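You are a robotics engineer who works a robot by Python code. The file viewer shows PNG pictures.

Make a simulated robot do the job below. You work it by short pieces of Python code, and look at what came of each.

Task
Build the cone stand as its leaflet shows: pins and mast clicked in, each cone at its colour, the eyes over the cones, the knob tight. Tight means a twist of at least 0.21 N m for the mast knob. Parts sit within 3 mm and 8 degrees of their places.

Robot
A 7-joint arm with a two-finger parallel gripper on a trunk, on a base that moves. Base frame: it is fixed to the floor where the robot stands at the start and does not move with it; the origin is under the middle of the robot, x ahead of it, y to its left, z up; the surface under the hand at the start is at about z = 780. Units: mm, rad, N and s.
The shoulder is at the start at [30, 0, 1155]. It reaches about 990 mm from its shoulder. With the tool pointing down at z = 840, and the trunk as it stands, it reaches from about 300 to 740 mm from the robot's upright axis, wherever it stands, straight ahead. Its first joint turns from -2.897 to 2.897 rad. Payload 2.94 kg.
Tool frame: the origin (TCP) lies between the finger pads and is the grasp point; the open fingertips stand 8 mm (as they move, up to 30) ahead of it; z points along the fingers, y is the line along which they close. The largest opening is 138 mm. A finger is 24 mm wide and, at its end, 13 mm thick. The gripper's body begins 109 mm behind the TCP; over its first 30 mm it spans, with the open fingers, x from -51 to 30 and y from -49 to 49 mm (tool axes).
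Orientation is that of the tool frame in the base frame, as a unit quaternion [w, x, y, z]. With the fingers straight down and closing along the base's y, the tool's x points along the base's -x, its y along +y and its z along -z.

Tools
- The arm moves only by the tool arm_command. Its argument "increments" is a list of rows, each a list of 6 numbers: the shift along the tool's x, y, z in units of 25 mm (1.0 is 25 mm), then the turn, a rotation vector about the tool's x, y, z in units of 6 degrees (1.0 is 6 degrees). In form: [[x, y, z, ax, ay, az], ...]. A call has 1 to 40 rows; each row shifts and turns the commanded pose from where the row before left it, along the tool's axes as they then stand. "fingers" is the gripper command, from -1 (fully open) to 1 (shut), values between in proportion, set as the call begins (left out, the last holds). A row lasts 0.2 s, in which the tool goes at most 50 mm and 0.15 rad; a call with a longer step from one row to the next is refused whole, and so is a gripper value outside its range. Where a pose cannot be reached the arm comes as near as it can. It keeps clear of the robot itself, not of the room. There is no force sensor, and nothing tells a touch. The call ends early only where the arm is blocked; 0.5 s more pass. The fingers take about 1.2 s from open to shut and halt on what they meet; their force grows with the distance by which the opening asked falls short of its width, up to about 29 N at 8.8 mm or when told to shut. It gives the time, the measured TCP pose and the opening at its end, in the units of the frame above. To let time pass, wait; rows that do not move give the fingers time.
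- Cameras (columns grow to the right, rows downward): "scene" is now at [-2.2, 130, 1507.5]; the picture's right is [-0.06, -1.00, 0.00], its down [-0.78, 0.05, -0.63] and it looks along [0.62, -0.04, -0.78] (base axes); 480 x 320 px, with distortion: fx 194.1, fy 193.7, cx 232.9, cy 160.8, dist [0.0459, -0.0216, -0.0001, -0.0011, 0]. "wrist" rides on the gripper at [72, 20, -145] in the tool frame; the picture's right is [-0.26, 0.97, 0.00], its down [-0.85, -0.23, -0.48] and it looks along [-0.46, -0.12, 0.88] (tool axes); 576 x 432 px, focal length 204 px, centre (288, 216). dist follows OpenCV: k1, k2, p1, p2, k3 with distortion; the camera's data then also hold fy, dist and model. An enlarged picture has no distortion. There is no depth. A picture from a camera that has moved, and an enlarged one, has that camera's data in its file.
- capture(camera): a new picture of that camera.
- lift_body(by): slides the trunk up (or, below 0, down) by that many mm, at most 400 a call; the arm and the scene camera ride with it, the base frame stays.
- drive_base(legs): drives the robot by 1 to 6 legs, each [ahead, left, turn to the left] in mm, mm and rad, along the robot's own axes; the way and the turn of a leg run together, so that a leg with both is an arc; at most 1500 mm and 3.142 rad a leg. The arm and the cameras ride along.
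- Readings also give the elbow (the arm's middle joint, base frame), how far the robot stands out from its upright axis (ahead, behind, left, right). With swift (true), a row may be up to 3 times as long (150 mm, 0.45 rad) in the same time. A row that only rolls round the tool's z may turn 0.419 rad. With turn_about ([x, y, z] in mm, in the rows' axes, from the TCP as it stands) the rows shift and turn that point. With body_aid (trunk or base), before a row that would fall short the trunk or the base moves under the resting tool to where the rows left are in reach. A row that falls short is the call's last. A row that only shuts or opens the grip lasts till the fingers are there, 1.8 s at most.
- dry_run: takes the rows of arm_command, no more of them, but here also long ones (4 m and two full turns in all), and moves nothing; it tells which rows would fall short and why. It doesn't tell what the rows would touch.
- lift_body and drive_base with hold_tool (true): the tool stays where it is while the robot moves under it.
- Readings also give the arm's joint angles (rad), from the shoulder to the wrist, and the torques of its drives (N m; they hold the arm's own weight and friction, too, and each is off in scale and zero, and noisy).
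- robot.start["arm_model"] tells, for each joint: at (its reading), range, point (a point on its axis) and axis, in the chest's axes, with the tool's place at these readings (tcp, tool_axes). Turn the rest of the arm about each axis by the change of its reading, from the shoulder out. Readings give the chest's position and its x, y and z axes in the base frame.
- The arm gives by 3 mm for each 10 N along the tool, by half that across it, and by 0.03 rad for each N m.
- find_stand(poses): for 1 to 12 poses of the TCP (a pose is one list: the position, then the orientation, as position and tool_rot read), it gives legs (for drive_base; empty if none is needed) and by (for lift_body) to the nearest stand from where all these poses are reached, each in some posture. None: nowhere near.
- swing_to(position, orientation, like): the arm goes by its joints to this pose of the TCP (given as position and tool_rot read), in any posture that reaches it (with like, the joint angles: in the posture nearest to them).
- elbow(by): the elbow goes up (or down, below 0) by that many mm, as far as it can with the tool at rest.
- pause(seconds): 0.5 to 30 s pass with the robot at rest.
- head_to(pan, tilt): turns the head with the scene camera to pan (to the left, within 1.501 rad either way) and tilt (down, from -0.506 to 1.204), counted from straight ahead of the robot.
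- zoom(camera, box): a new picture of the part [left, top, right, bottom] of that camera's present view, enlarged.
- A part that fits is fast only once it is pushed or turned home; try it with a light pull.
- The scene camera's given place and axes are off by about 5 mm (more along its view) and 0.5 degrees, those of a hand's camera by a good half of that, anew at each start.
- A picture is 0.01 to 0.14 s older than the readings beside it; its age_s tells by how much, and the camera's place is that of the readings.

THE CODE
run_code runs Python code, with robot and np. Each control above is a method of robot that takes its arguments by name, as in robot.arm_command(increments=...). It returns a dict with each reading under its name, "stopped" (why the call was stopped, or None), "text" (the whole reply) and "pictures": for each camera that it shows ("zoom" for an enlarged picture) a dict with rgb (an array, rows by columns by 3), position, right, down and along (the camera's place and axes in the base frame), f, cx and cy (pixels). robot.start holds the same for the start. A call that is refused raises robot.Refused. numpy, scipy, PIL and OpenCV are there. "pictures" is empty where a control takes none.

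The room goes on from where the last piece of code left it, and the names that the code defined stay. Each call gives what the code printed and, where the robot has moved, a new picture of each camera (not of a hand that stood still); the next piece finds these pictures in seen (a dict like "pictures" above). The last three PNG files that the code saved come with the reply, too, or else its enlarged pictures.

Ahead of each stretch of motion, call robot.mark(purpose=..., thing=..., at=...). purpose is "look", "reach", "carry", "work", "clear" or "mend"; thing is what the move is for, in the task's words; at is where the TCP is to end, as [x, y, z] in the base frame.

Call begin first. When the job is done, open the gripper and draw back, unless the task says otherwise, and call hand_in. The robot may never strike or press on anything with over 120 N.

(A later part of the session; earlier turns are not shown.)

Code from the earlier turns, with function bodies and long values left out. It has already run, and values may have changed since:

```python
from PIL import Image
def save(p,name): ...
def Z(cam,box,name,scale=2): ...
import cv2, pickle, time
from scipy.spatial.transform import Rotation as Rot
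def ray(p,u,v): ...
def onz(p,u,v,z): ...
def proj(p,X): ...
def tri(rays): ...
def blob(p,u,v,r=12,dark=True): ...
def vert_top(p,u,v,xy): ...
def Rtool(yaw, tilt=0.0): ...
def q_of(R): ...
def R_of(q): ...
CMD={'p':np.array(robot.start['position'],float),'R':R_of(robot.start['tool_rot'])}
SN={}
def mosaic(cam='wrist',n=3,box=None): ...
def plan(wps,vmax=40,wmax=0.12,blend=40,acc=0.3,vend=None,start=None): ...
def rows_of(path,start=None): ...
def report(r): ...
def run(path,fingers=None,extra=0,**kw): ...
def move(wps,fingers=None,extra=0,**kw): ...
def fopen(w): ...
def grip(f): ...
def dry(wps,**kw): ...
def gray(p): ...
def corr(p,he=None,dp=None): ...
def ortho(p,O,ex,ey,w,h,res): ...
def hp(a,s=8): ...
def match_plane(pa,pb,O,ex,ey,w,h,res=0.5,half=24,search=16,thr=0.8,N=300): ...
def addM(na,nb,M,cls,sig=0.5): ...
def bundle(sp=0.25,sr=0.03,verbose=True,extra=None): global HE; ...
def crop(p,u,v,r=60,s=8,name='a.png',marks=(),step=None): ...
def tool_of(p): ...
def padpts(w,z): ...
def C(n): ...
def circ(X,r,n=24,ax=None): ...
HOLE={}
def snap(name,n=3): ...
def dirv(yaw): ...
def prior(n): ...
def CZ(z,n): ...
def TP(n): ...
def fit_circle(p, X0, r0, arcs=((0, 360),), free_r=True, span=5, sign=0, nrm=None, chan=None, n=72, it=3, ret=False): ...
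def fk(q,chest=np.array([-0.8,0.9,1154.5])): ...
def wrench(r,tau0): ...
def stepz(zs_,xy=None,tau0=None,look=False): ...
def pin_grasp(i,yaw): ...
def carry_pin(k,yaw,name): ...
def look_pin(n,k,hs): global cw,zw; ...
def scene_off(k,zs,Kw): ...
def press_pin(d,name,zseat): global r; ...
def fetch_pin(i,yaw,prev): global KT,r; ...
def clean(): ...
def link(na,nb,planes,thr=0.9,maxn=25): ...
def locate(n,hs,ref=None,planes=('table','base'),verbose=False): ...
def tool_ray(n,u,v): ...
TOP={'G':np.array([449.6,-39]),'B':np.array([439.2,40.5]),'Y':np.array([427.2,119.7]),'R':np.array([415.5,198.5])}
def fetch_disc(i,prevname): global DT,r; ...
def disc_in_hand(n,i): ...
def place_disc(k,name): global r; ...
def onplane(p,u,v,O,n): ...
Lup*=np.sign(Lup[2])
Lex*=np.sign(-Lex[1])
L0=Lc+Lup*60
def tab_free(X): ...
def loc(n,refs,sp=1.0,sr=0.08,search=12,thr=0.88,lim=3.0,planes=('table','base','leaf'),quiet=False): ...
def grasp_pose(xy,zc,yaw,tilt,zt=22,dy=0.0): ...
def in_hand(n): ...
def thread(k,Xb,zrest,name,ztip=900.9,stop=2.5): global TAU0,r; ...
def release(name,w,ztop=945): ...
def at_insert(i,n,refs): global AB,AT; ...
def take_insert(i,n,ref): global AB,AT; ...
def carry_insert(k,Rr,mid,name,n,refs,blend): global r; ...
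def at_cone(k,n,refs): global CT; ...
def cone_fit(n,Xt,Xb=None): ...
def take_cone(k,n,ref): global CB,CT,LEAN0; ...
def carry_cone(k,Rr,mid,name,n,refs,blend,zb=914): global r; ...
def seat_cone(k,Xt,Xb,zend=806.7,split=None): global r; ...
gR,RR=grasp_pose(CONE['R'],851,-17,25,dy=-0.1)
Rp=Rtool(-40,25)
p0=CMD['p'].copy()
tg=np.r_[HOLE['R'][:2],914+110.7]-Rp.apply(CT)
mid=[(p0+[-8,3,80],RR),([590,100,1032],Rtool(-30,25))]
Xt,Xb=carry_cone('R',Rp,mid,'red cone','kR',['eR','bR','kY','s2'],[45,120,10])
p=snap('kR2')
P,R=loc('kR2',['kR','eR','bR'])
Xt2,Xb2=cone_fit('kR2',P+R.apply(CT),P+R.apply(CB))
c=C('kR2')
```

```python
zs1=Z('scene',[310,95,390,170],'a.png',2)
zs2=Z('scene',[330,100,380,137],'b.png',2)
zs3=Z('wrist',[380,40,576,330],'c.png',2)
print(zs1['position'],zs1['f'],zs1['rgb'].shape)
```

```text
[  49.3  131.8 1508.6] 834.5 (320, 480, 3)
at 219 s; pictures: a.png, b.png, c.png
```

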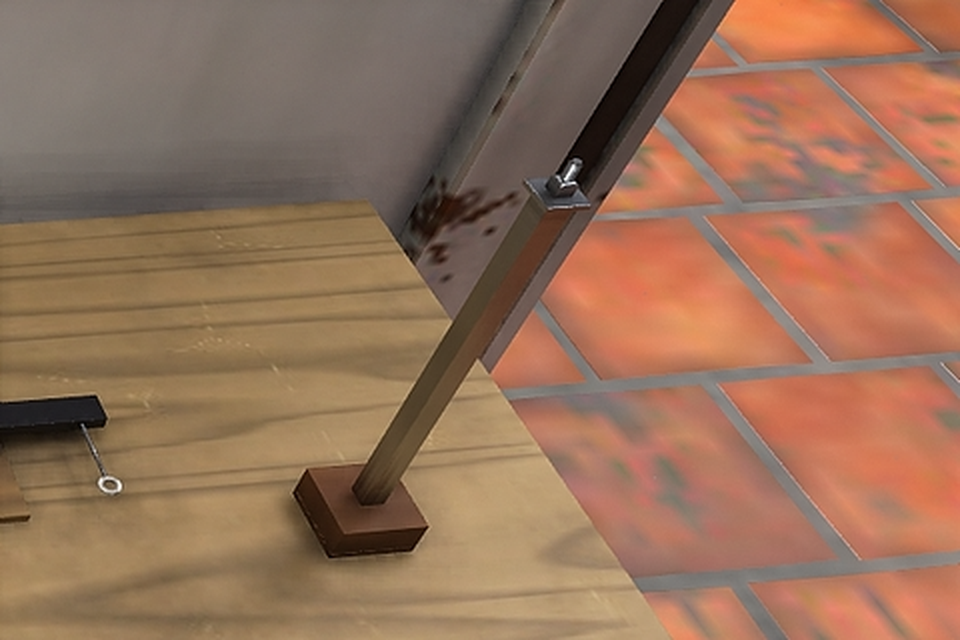

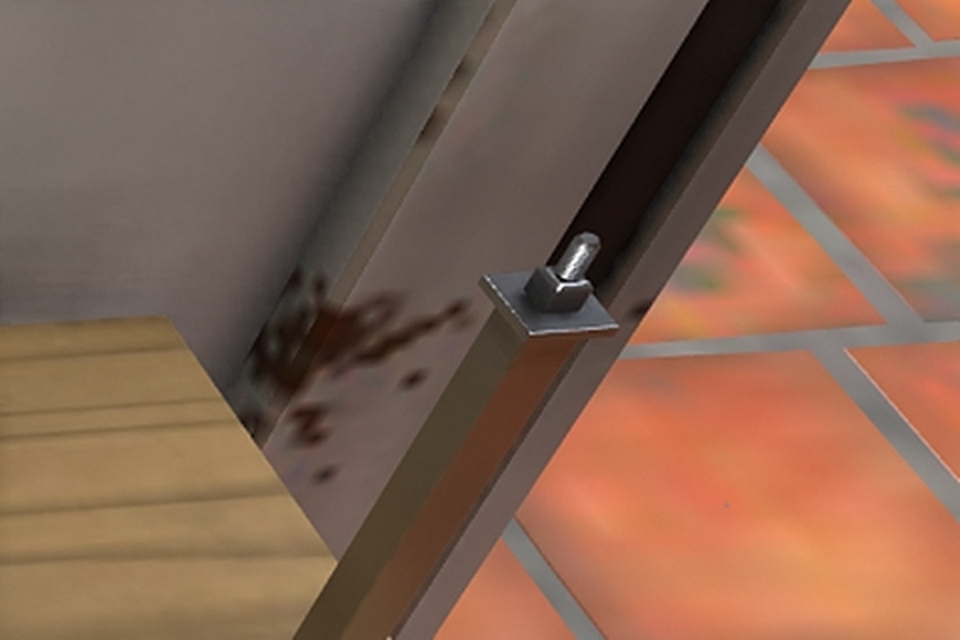

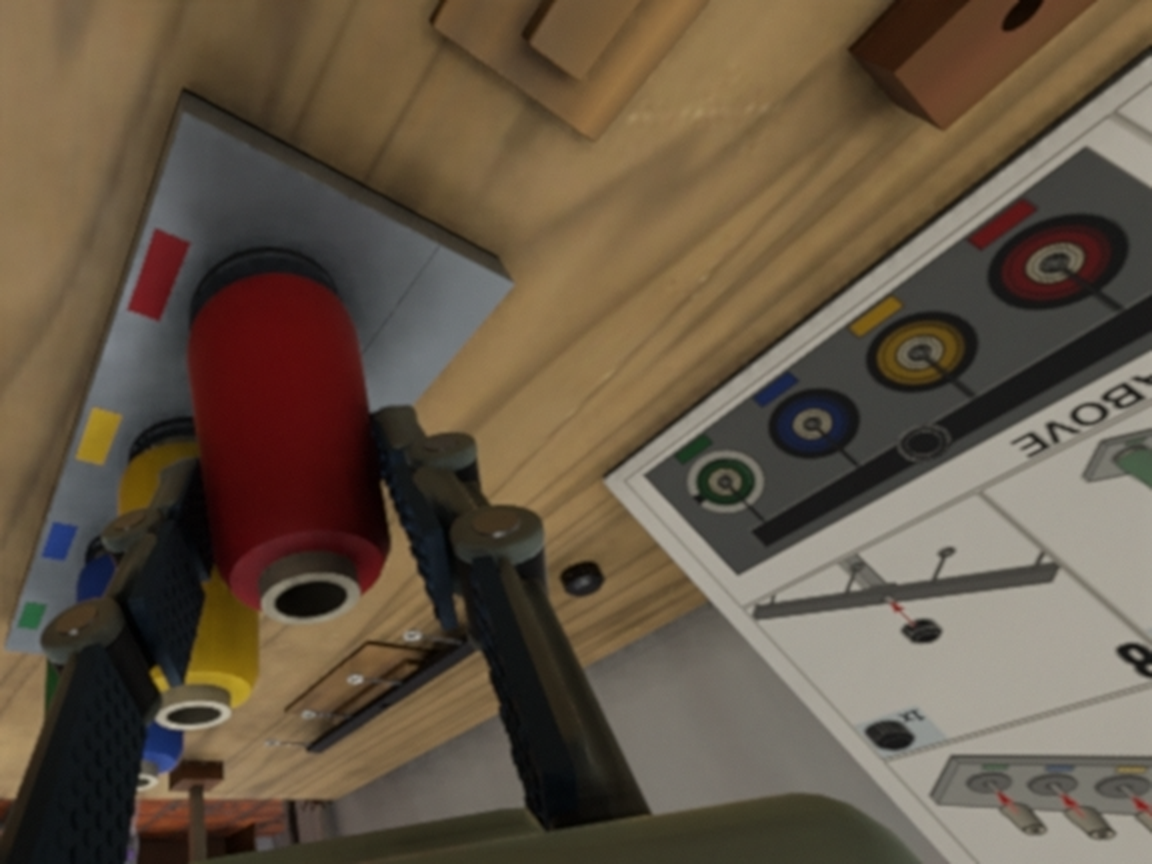

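```python
print(L0,Lex,Lup)
def ortho_rgb(p,O,ex,ey,w,h,res):
    xs=np.arange(-w/2,w/2,res); ys=np.arange(h/2,-h/2,-res); X=O+xs[None,:,None]*ex+ys[:,None,None]*ey
    U=proj(p,X.reshape(-1,3)).reshape(len(ys),len(xs),2).astype(np.float32)-0.5
    return cv2.remap(p['rgb'],U[...,0],U[...,1],cv2.INTER_CUBIC)
for n,f in (('kR2','a.png'),('kR','b.png'),('kY','c.png')):
    im=ortho_rgb(C(n),L0,Lex,Lup,470,340,0.35); Image.fromarray(im).save(f)
```

```text
[710.09 325.11 922.05] [ 0.15 -0.99  0.  ] [0.49 0.08 0.87]
at 219 s; pictures: a.png, b.png, c.png
```

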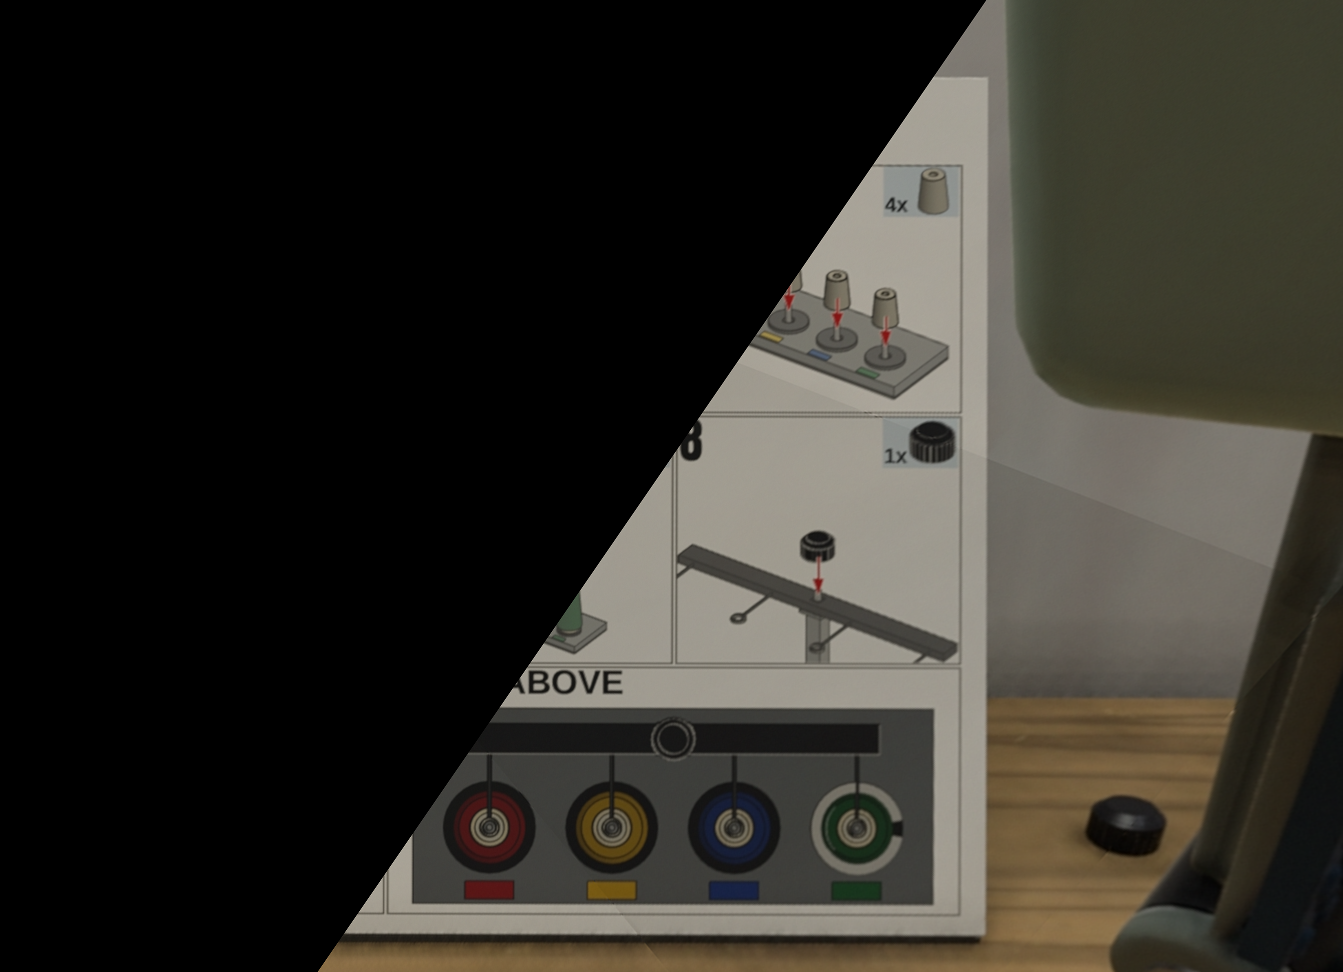

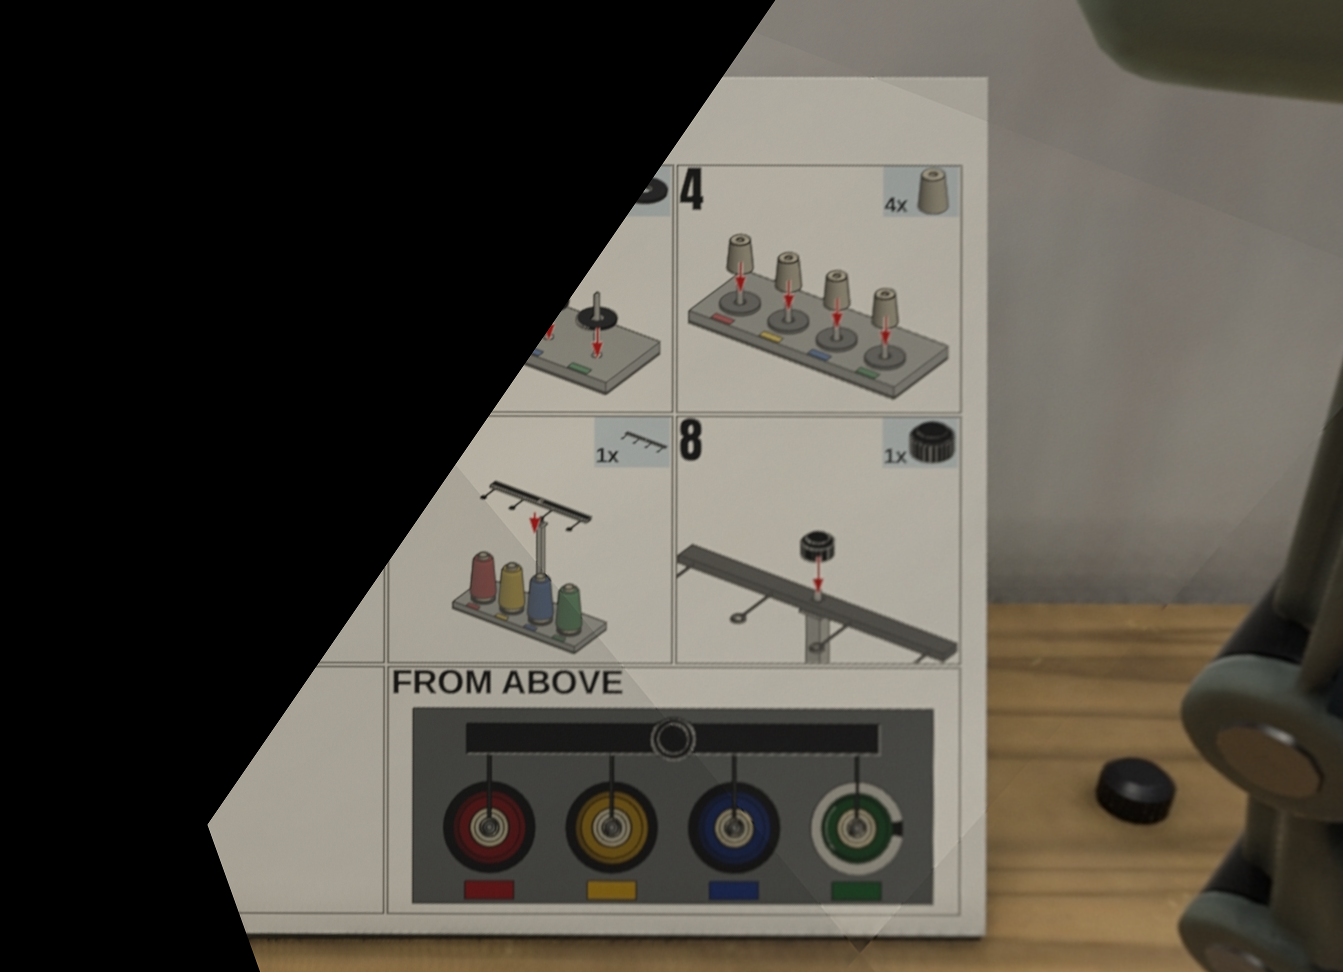

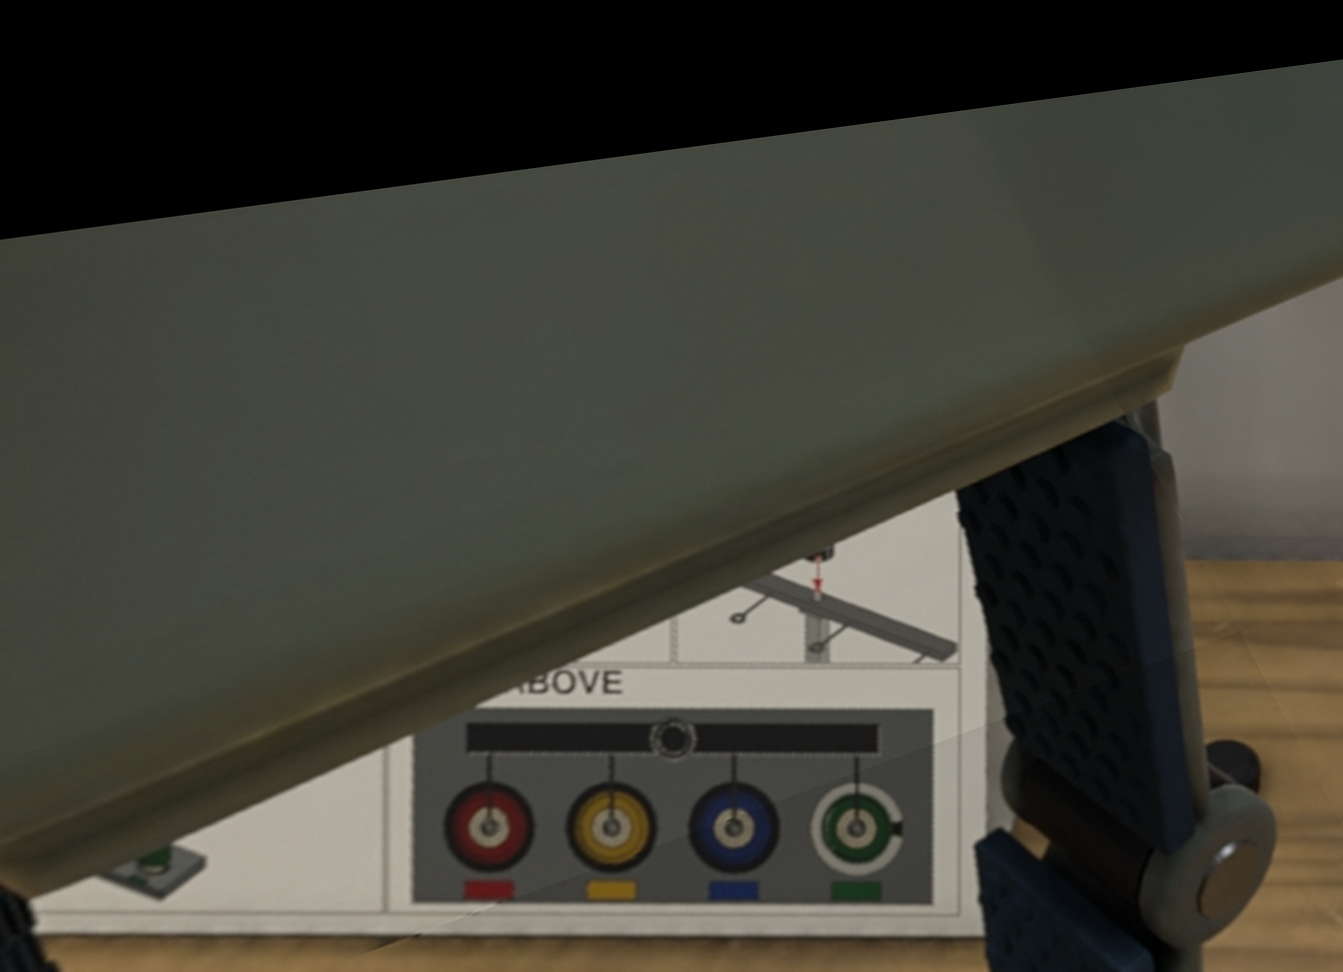

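```python
crop(C('cG'),865,560,300,2,'a.png')
best=[]
for n in SN:
    try:
        c=C(n); X=L0+Lex*np.array([[-150],[150],[-150],[150]])+Lup*np.array([[-100],[-100],[100],[100]]); U=proj(c,X); ok=((X-c['position'])@c['along']>20).all() and (U>0).all() and (U[:,0]<1728).all() and (U[:,1]<900).all()
        if ok: best.append((float(np.linalg.norm(c['position']-L0)),n))
    except Exception as e: pass
print(sorted(best))
for (d,n),f in zip(sorted(best)[:2],('b.png','c.png')):
    Image.fromarray(ortho_rgb(C(n),L0,Lex,Lup,470,340,0.33)).save(f)
```

```text
a.png origin 565 335 scale 2
[]
at 219 s; pictures: a.png
```

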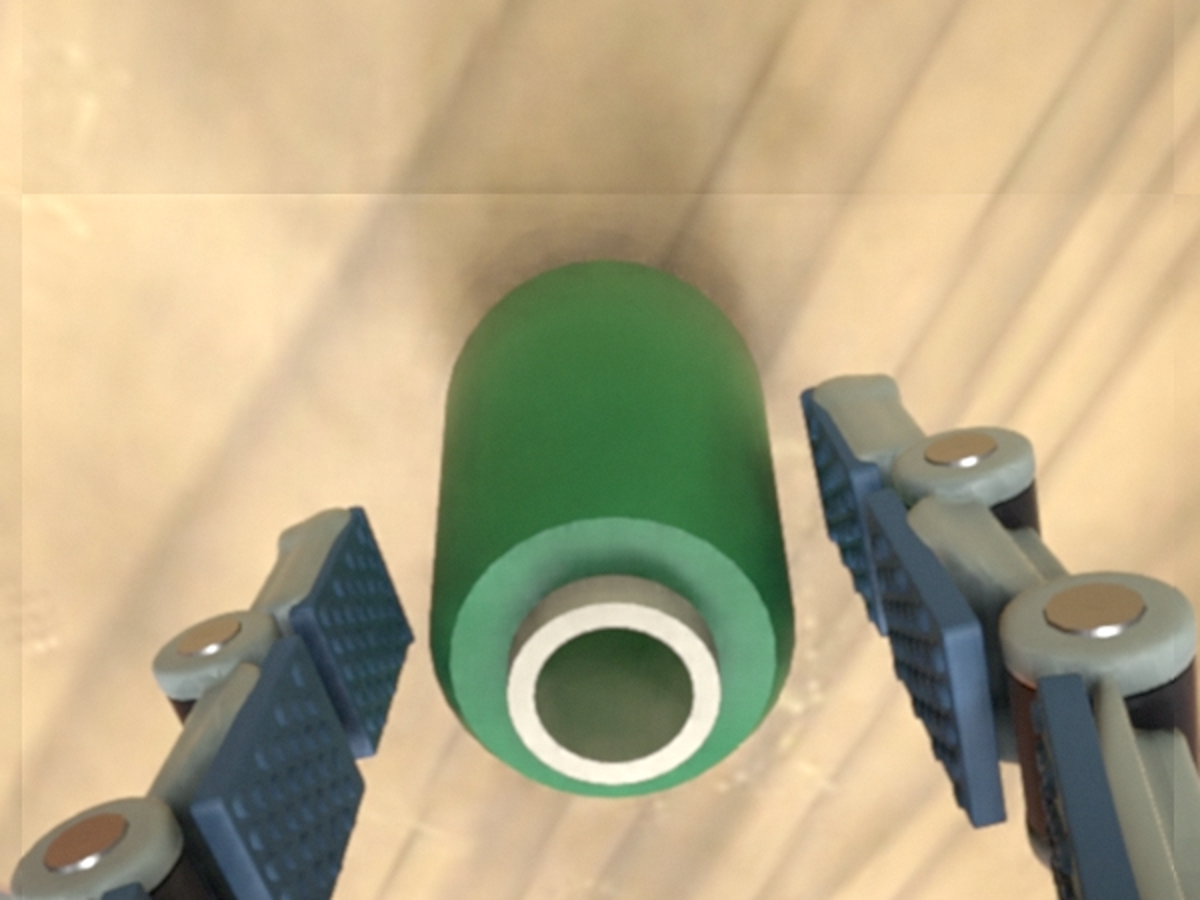

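```python
c=C('kB2'); u=proj(c,HOLE['G']+[0,0,30]); crop(c,u[0],u[1],200,3,'a.png')
c=C('kG'); u=proj(c,HOLE['G']+[0,0,90]); crop(c,u[0],u[1],300,2,'b.png')
z=robot.zoom(camera='wrist',box=[400,160,496,232])['pictures']['zoom']; z2=CZ(z,'kR2')
O=L0+Lex*((830-671)*0.35)+Lup*((486-828)*0.35)
Image.fromarray(ortho_rgb(z2,O,Lex,Lup,110,70,0.1)).save('c.png')
```

```text
a.png origin 456 278 scale 3
b.png origin 564 296 scale 2
at 219 s; pictures: a.png, b.png, c.png
```

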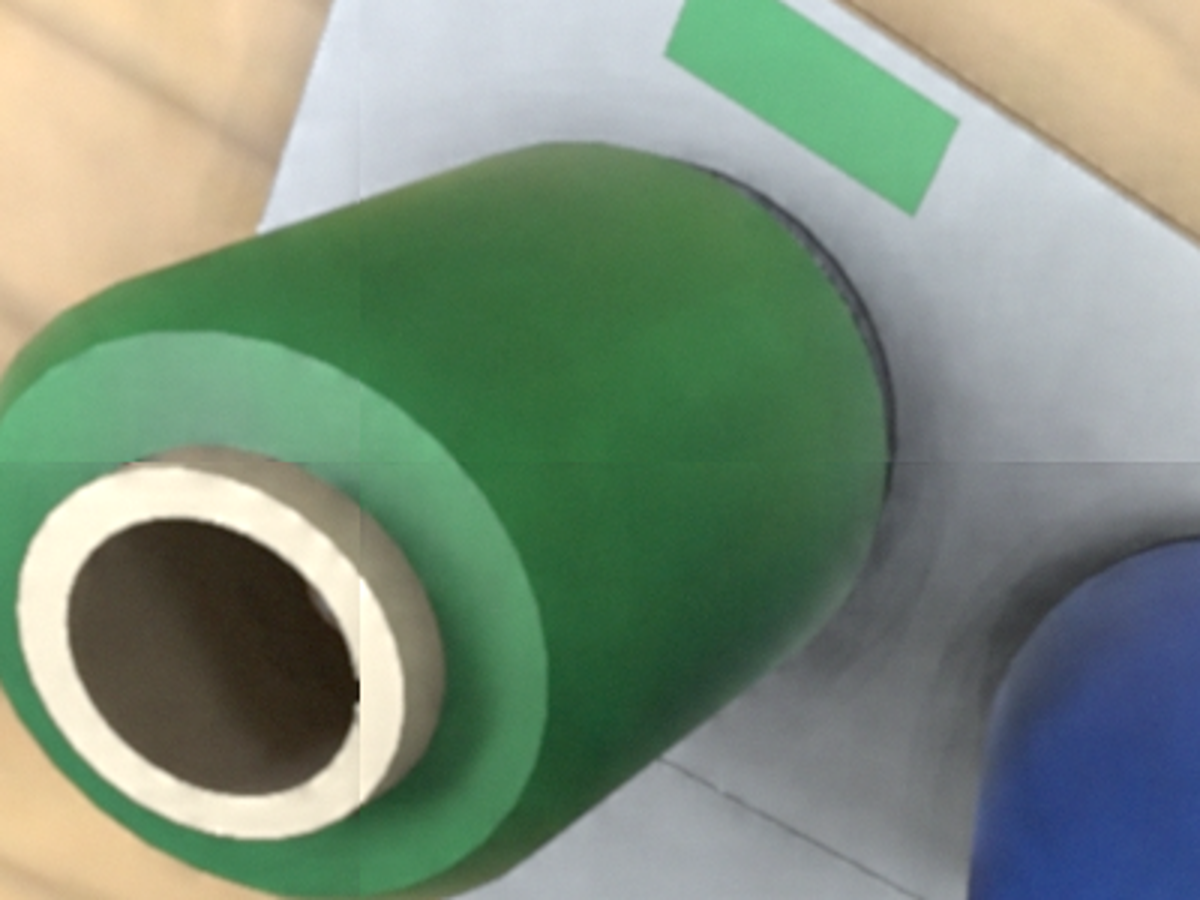

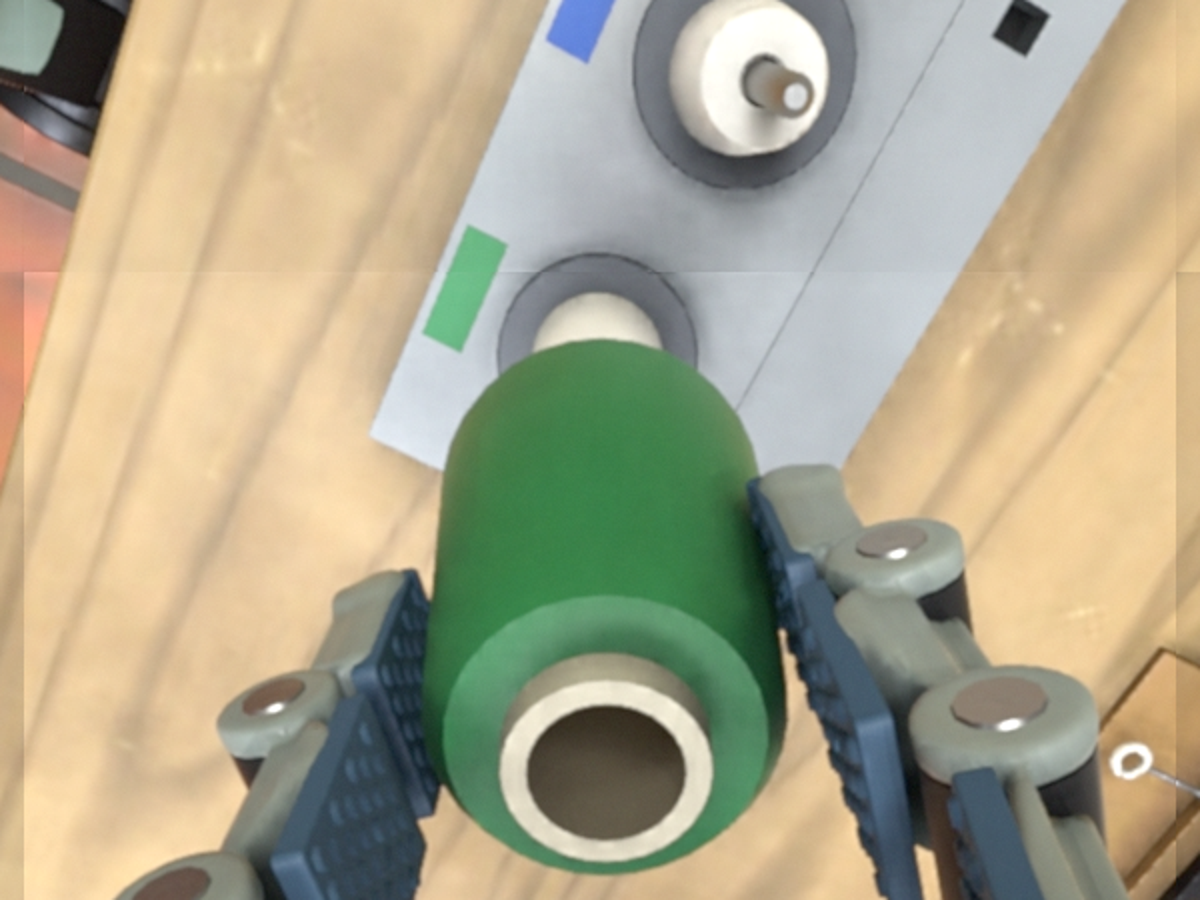

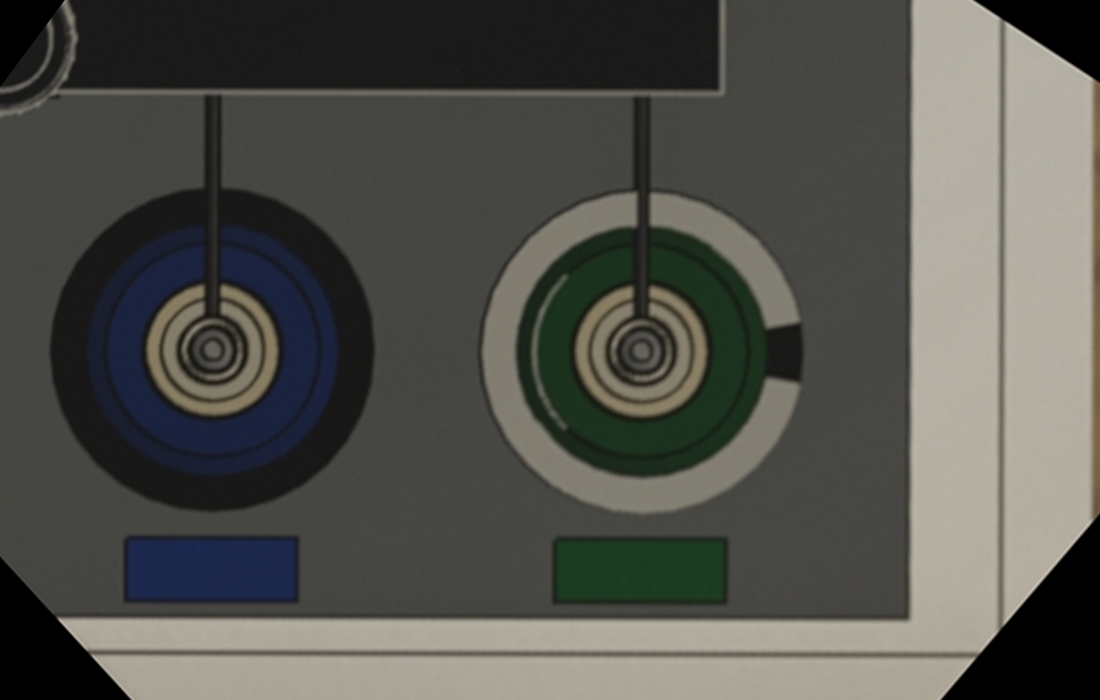

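```python
Mtop=np.array([683,-343,1015.]); Mbot=np.array([683,-343,804.])
for n in SN:
    try:
        c=C(n); o=[]
        for X in (Mtop,Mbot):
            U=proj(c,X); d=(X-c['position'])@c['along']
            o.append((U.round(0).tolist(),round(d)) if d>20 and 0<U[0]<1728 and 0<U[1]<1000 else None)
        if any(o): print(n,o,c['position'].round(0))
    except Exception as e: print(n,e)
```

```text
start [None, ([589.0, 862.0], 553)] [ 329.    9. 1198.]
i1 [None, ([525.0, 897.0], 429)] [ 354.  -20. 1044.]
i1b [None, ([522.0, 912.0], 423)] [ 351.  -20. 1036.]
i1c [None, ([511.0, 925.0], 411)] [ 352.  -20. 1020.]
i1d [None, ([511.0, 926.0], 410)] [ 356.  -21. 1023.]
i1e [None, ([507.0, 934.0], 407)] [ 355.  -19. 1017.]
i1f [None, ([515.0, 909.0], 417)] [ 348.  -21. 1019.]
i2 [None, ([331.0, 912.0], 407)] [ 337.   45. 1033.]
i2b [None, ([327.0, 915.0], 404)] [ 339.   45. 1030.]
i3 [None, ([102.0, 885.0], 377)] [ 328.  110. 1034.]
bY [None, ([198.0, 819.0], 431)] [ 335.  111. 1109.]
a3g [None, ([769.0, 794.0], 225)] [ 578. -204.  960.]
a3c [None, ([770.0, 794.0], 225)] [ 578. -204.  960.]
bB [None, ([443.0, 867.0], 478)] [ 347.   55. 1111.]
a4g [None, ([1400.0, 576.0], 183)] [ 497. -354.  961.]
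a4c [None, ([1402.0, 577.0], 182)] [ 497. -354.  960.]
bG [None, ([625.0, 876.0], 488)] [ 364.   -9. 1111.]
cG [None, ([1192.0, 783.0], 275)] [ 455. -276. 1016.]
cGc [None, ([1190.0, 783.0], 275)] [ 456. -276. 1016.]
kG [None, ([884.0, 929.0], 523)] [ 405.   24. 1149.]
kR [None, ([762.0, 822.0], 753)] [ 326.  300. 1100.]
kR2 [None, ([763.0, 911.0], 688)] [327. 298. 995.]
at 219 s; pictures: none, as the robot has not moved
```

```python
crop(C('a3g'),769,830,150,4,'a.png')
crop(C('a4g'),1430,610,200,3,'b.png')
crop(C('cG'),1192,800,150,4,'c.png')
```

```text
a.png origin 619 717 scale 4
b.png origin 1230 460 scale 3
c.png origin 1042 687 scale 4
at 219 s; pictures: a.png, b.png, c.png
```

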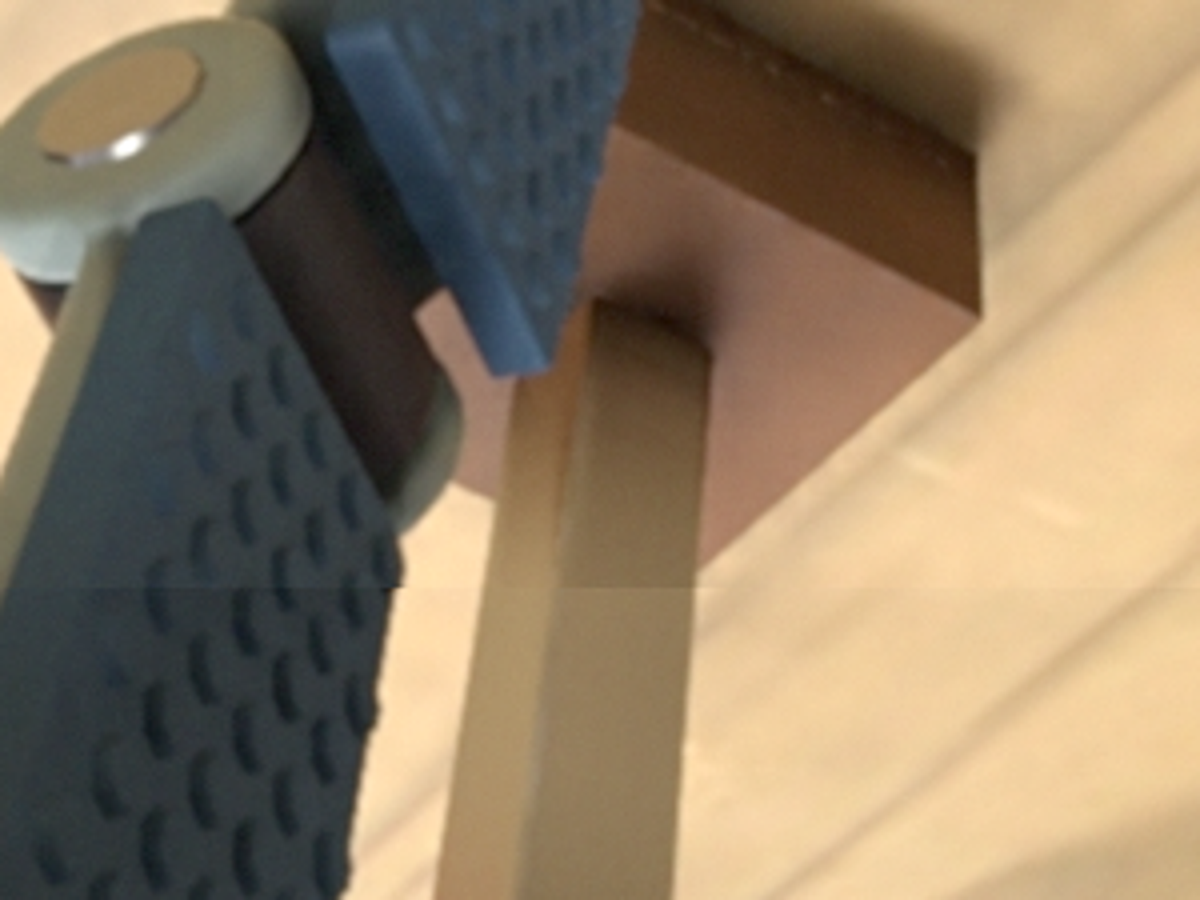

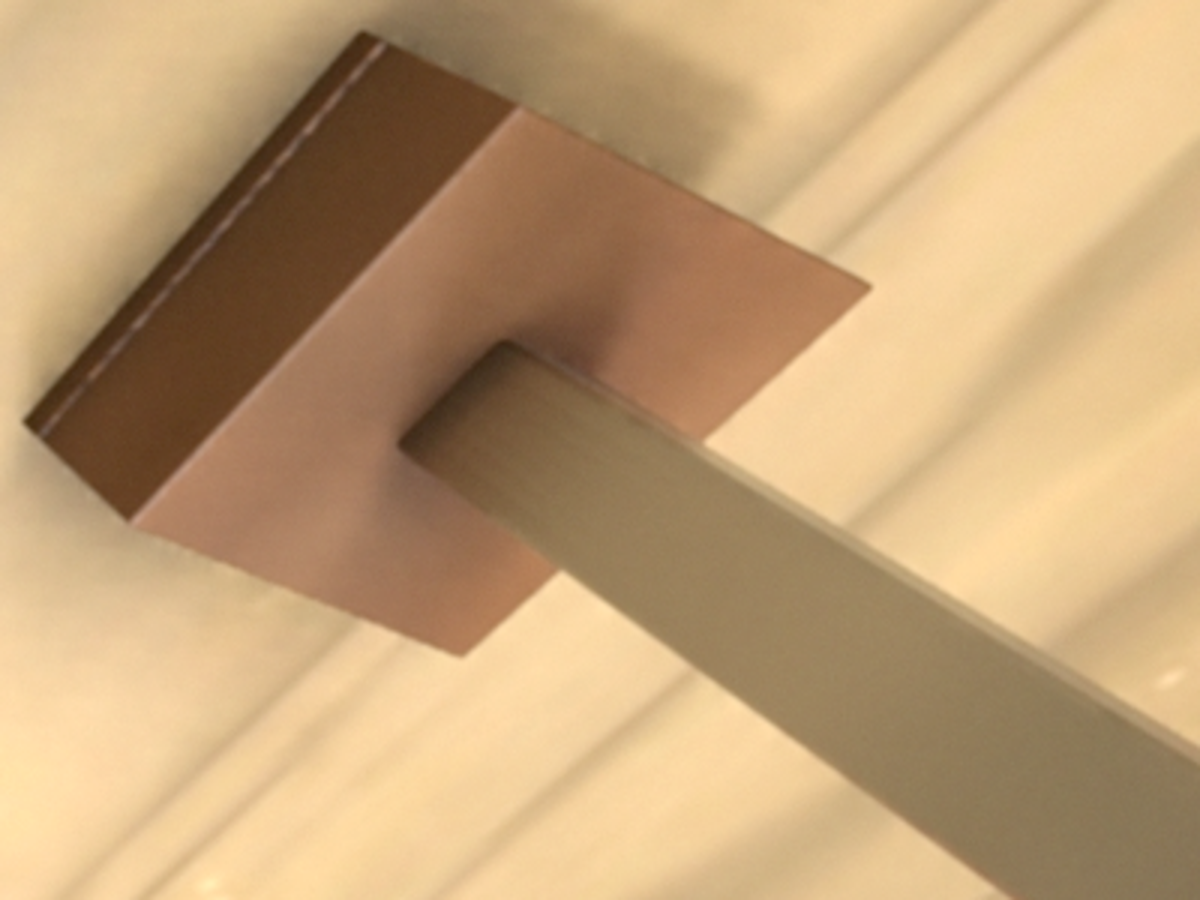

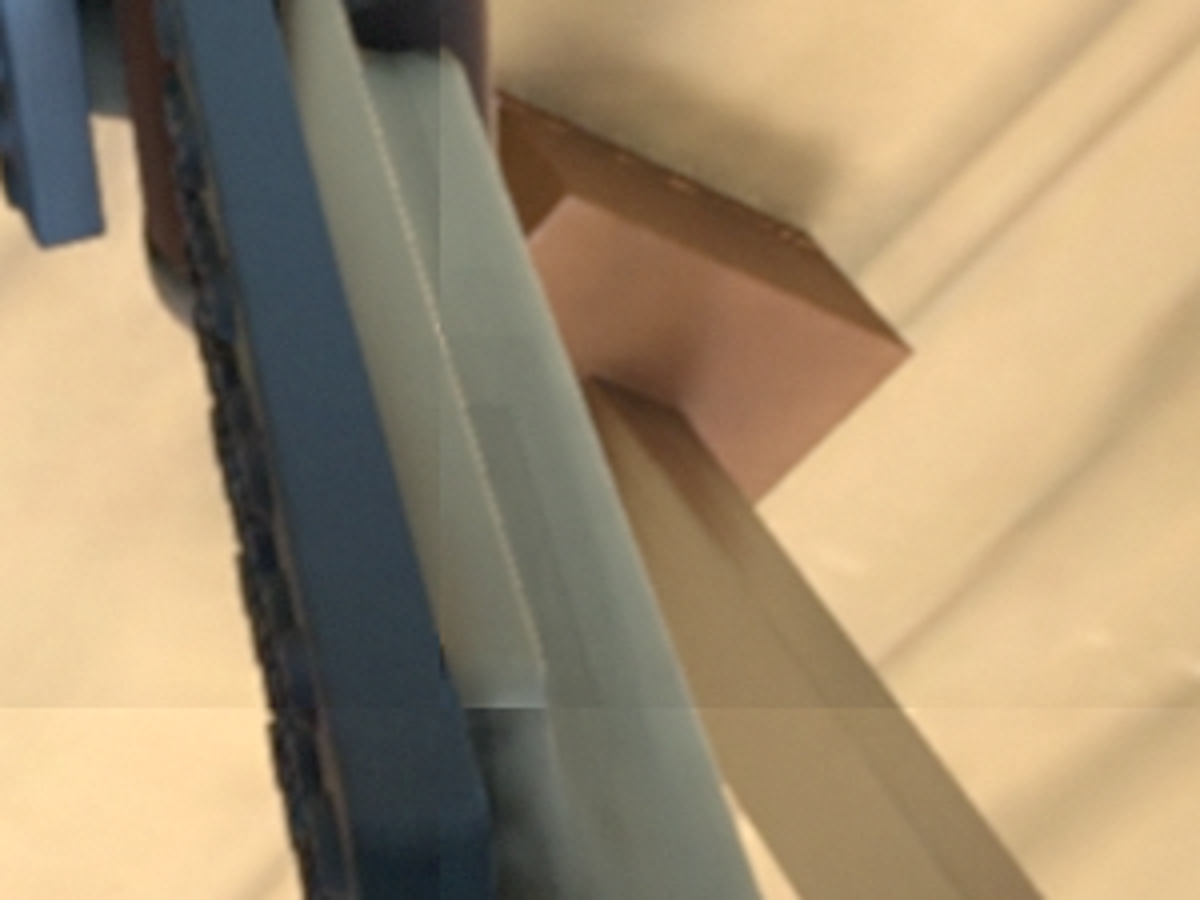

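```python
def U_(o,s,x,y): return o[0]+x/s,o[1]+y/s
A=lambda x,y:ray(C('a3g'),*U_((619,717),4,x,y)); B=lambda x,y:ray(C('a4g'),*U_((1230,460),3,x,y)); Cc=lambda x,y:ray(C('cG'),*U_((1042,687),4,x,y))
print('block far-left top',tri([A(982,320),B(873,287),Cc(914,351)]))
print('block near-left top',tri([B(521,107),Cc(573,197)]))
print('mast near-left',tri([A(593,298),B(503,339),Cc(590,376)]))
print('mast far-left',tri([A(712,352),Cc(680,408)]))
def oz(rr,z): o,d=rr; return o+d*(z-o[2])/d[2]
for z in (803.8,):
    bl=np.array([oz(B(*q),z) for q in [(521,107),(873,287),(465,658),(130,523)]]); print(bl,bl.mean(0),np.linalg.norm(bl-np.roll(bl,1,0),axis=1),np.degrees(np.arctan2(*(bl-np.roll(bl,1,0))[:,1::-1].T)))
    m=np.array([oz(B(503,339),z),oz(B(397,444),z),oz(A(593,298),z),oz(A(712,352),z)]); print(m)
print(oz(B(364,31),780.8),oz(B(22,421),780.8))
```

```text
block far-left top (array([ 709.93, -320.11,  802.73]), [0.09457691251945641, 0.12491360618394336, 0.2139247491040206])
block near-left top (array([ 661.65, -327.25,  802.45]), [0.07902332329653645, 0.07902332329640485])
mast near-left (array([ 681.6 , -342.71,  803.65]), [0.060062444764564814, 0.06367979643245185, 0.10738920149535729])
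mast far-left (array([ 694.34, -340.39,  803.31]), [0.28309418180218937, 0.2830941818021623])
[[ 660.14 -327.48  803.8 ]
 [ 708.59 -320.44  803.8 ]
 [ 715.96 -368.91  803.8 ]
 [ 667.03 -376.02  803.8 ]] [ 687.93 -348.21  803.8 ] [49.03 48.96 49.03 49.45] [  98.08    8.27  -81.35 -171.73]
[[ 681.47 -342.66  803.8 ]
 [ 683.28 -355.57  803.8 ]
 [ 681.58 -342.59  803.8 ]
 [ 694.29 -340.25  803.8 ]]
[ 661.98 -327.08  780.8 ] [ 668.66 -376.17  780.8 ]
at 219 s; pictures: none, as the robot has not moved
```

```python
blk=np.array([oz(B(*q),802.6) for q in [(521,107),(873,287),(465,658),(130,523)]]); print(blk.mean(0))
obs=np.array([(339,535),(307,469),(394,463),(429,526)])/2
print(proj(zs1,blk)-obs)
off=(proj(zs1,blk)-obs)[[0,1,3]].mean(0); print(off, off/zs1['f'])
def scene_corr(z,off,f):
    q=dict(z); a=off/f; Rr=Rot.from_rotvec(a[0]*np.array(zs1['down'])-a[1]*np.array(zs1['right']))
    for k in ('right','down','along'): q[k]=Rr.apply(z[k])
    return q
s1=scene_corr(zs1,off,zs1['f']); print(proj(s1,blk)-obs); s2=scene_corr(zs2,off,zs1['f'])
MX=np.array([689.1,-348.2])
fl=np.array([(481,276),(530,335),(619,326)])/2
cen=(fl[0]+fl[2])/2
Xf,e=vert_top(s2,*cen,MX); print('flange centre',Xf,e)
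F=np.array([onz(s2,*q,Xf[2]) for q in fl]); print(F,np.linalg.norm(np.diff(F,axis=0),axis=1),np.degrees(np.arctan2(*np.diff(F,axis=0)[:,1::-1].T)))
print('stud top',vert_top(s2,588/2,239/2,MX),'boss top',vert_top(s2,565/2,276/2,MX))
z=Z('scene',[346,108,366,122],'a.png',2); zs3=z
```

```text
[ 689.39 -348.17  802.6 ]
[[ 9.71 -7.02]
 [ 7.07 -6.85]
 [ 4.84 -7.49]
 [ 7.49 -6.05]]
[ 8.09 -6.64] [ 0.01 -0.01]
[[-0.6  -0.29]
 [-3.18  0.05]
 [-5.86 -0.54]
 [-3.29  0.7 ]]
flange centre [ 687.92 -349.77 1019.22] 1.9636442427307501
[[ 696.53 -337.1  1019.22]
 [ 675.35 -340.59 1019.22]
 [ 679.42 -362.25 1019.22]] [21.47 22.05] [-170.67  -79.34]
stud top (array([ 688.01, -349.64, 1036.59]), np.float64(1.803444259640807)) boss top (array([ 687.99, -349.67, 1026.27]), np.float64(1.8409162159032224))
at 219 s; pictures: a.png
```

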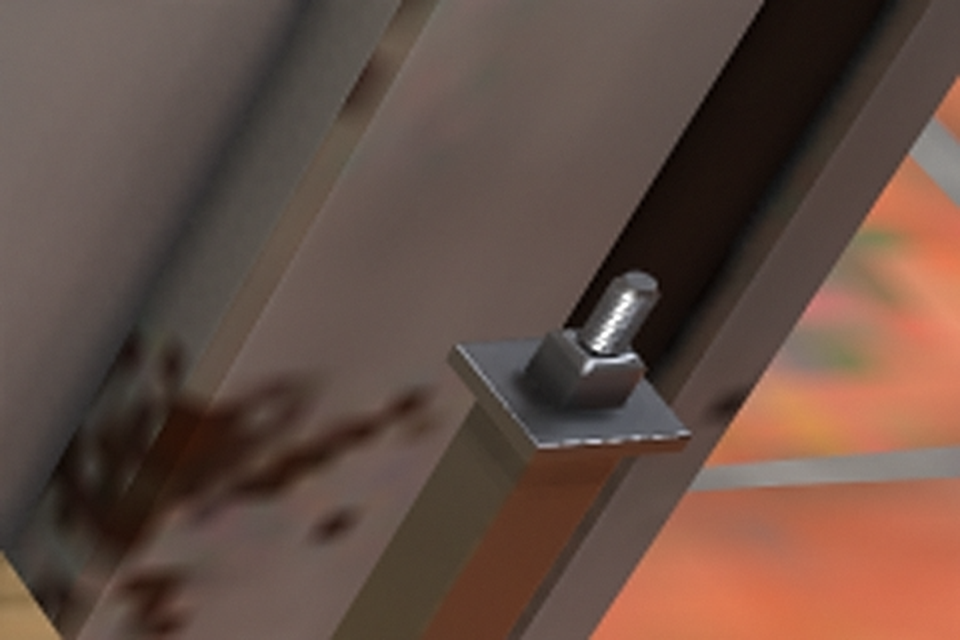

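```python
RM=Rtool(-81.6,35)
gM,_=grasp_pose([688.8,-348.8],955,-81.6,35,zt=17); print(gM)
p0=CMD['p'].copy(); dM=np.r_[dirv(-81.6)[:2],0]
wpsM=[(np.r_[p0[:2],985],CMD['R']),([600,-40,1010],Rtool(-65,31)),(gM-70*dM+[0,0,25],RM),(gM,RM)]
dry(wpsM,blend=[30,120,35])
hM=HOLE['M']+(gM-np.r_[688.8,-348.8,802.6])
print(hM)
allp=wpsM+[(gM+[0,0,50],RM),(hM+[60,-100,60],RM),(hM+[0,0,25],RM),(hM+[0,0,-10],RM)]
print(robot.dry_run(increments=rows_of([(np.array(a,float),b) for a,b in allp]))['text'])
```

```text
[ 687.38 -339.15  968.93]
22 rows: every row is in reach
[488.85  97.58 966.97]
every row is in reach
at 219 s; pictures: scene, wrist
```

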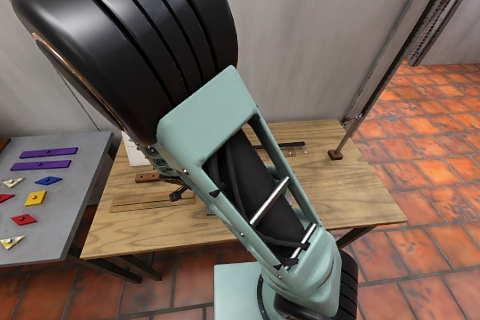

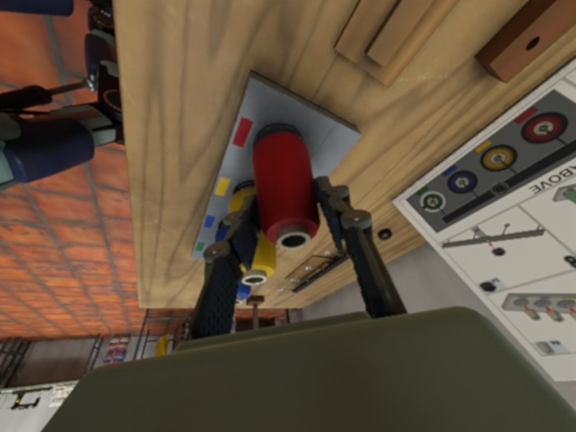

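```python
p0=release('red cone',63,985)
robot.mark(purpose='reach',thing='mast',at=[float(x) for x in gM])
r=move(wpsM,blend=[30,120,35],extra=1)
p=snap('mA'); P,R=loc('mA',['a4g','a3g','cG','cR','a2g'])
save(p,'a.png')
```

```text
t 219.8 pos [411.5, 201.9, 893.7] err [ 0.23 -0.83 -0.9 ] rot err [ 0.19 -0.15  0.03] grip 62.8 stopped None q [-1.084, 0.52, -0.356, 2.297, -0.668, 0.435, 2.194] chest z 1155.8
t 224.8 pos [685.9, -340.0, 969.6] err [-1.48 -0.85  0.67] rot err [-0.17 -0.1  -0.04] grip 62.8 stopped None q [0.152, 0.908, -0.461, 1.325, -0.295, 0.703, 1.33] chest z 1155.3
loc: too few 0
at 225 s; pictures: scene, wrist, b.png, a.png
```

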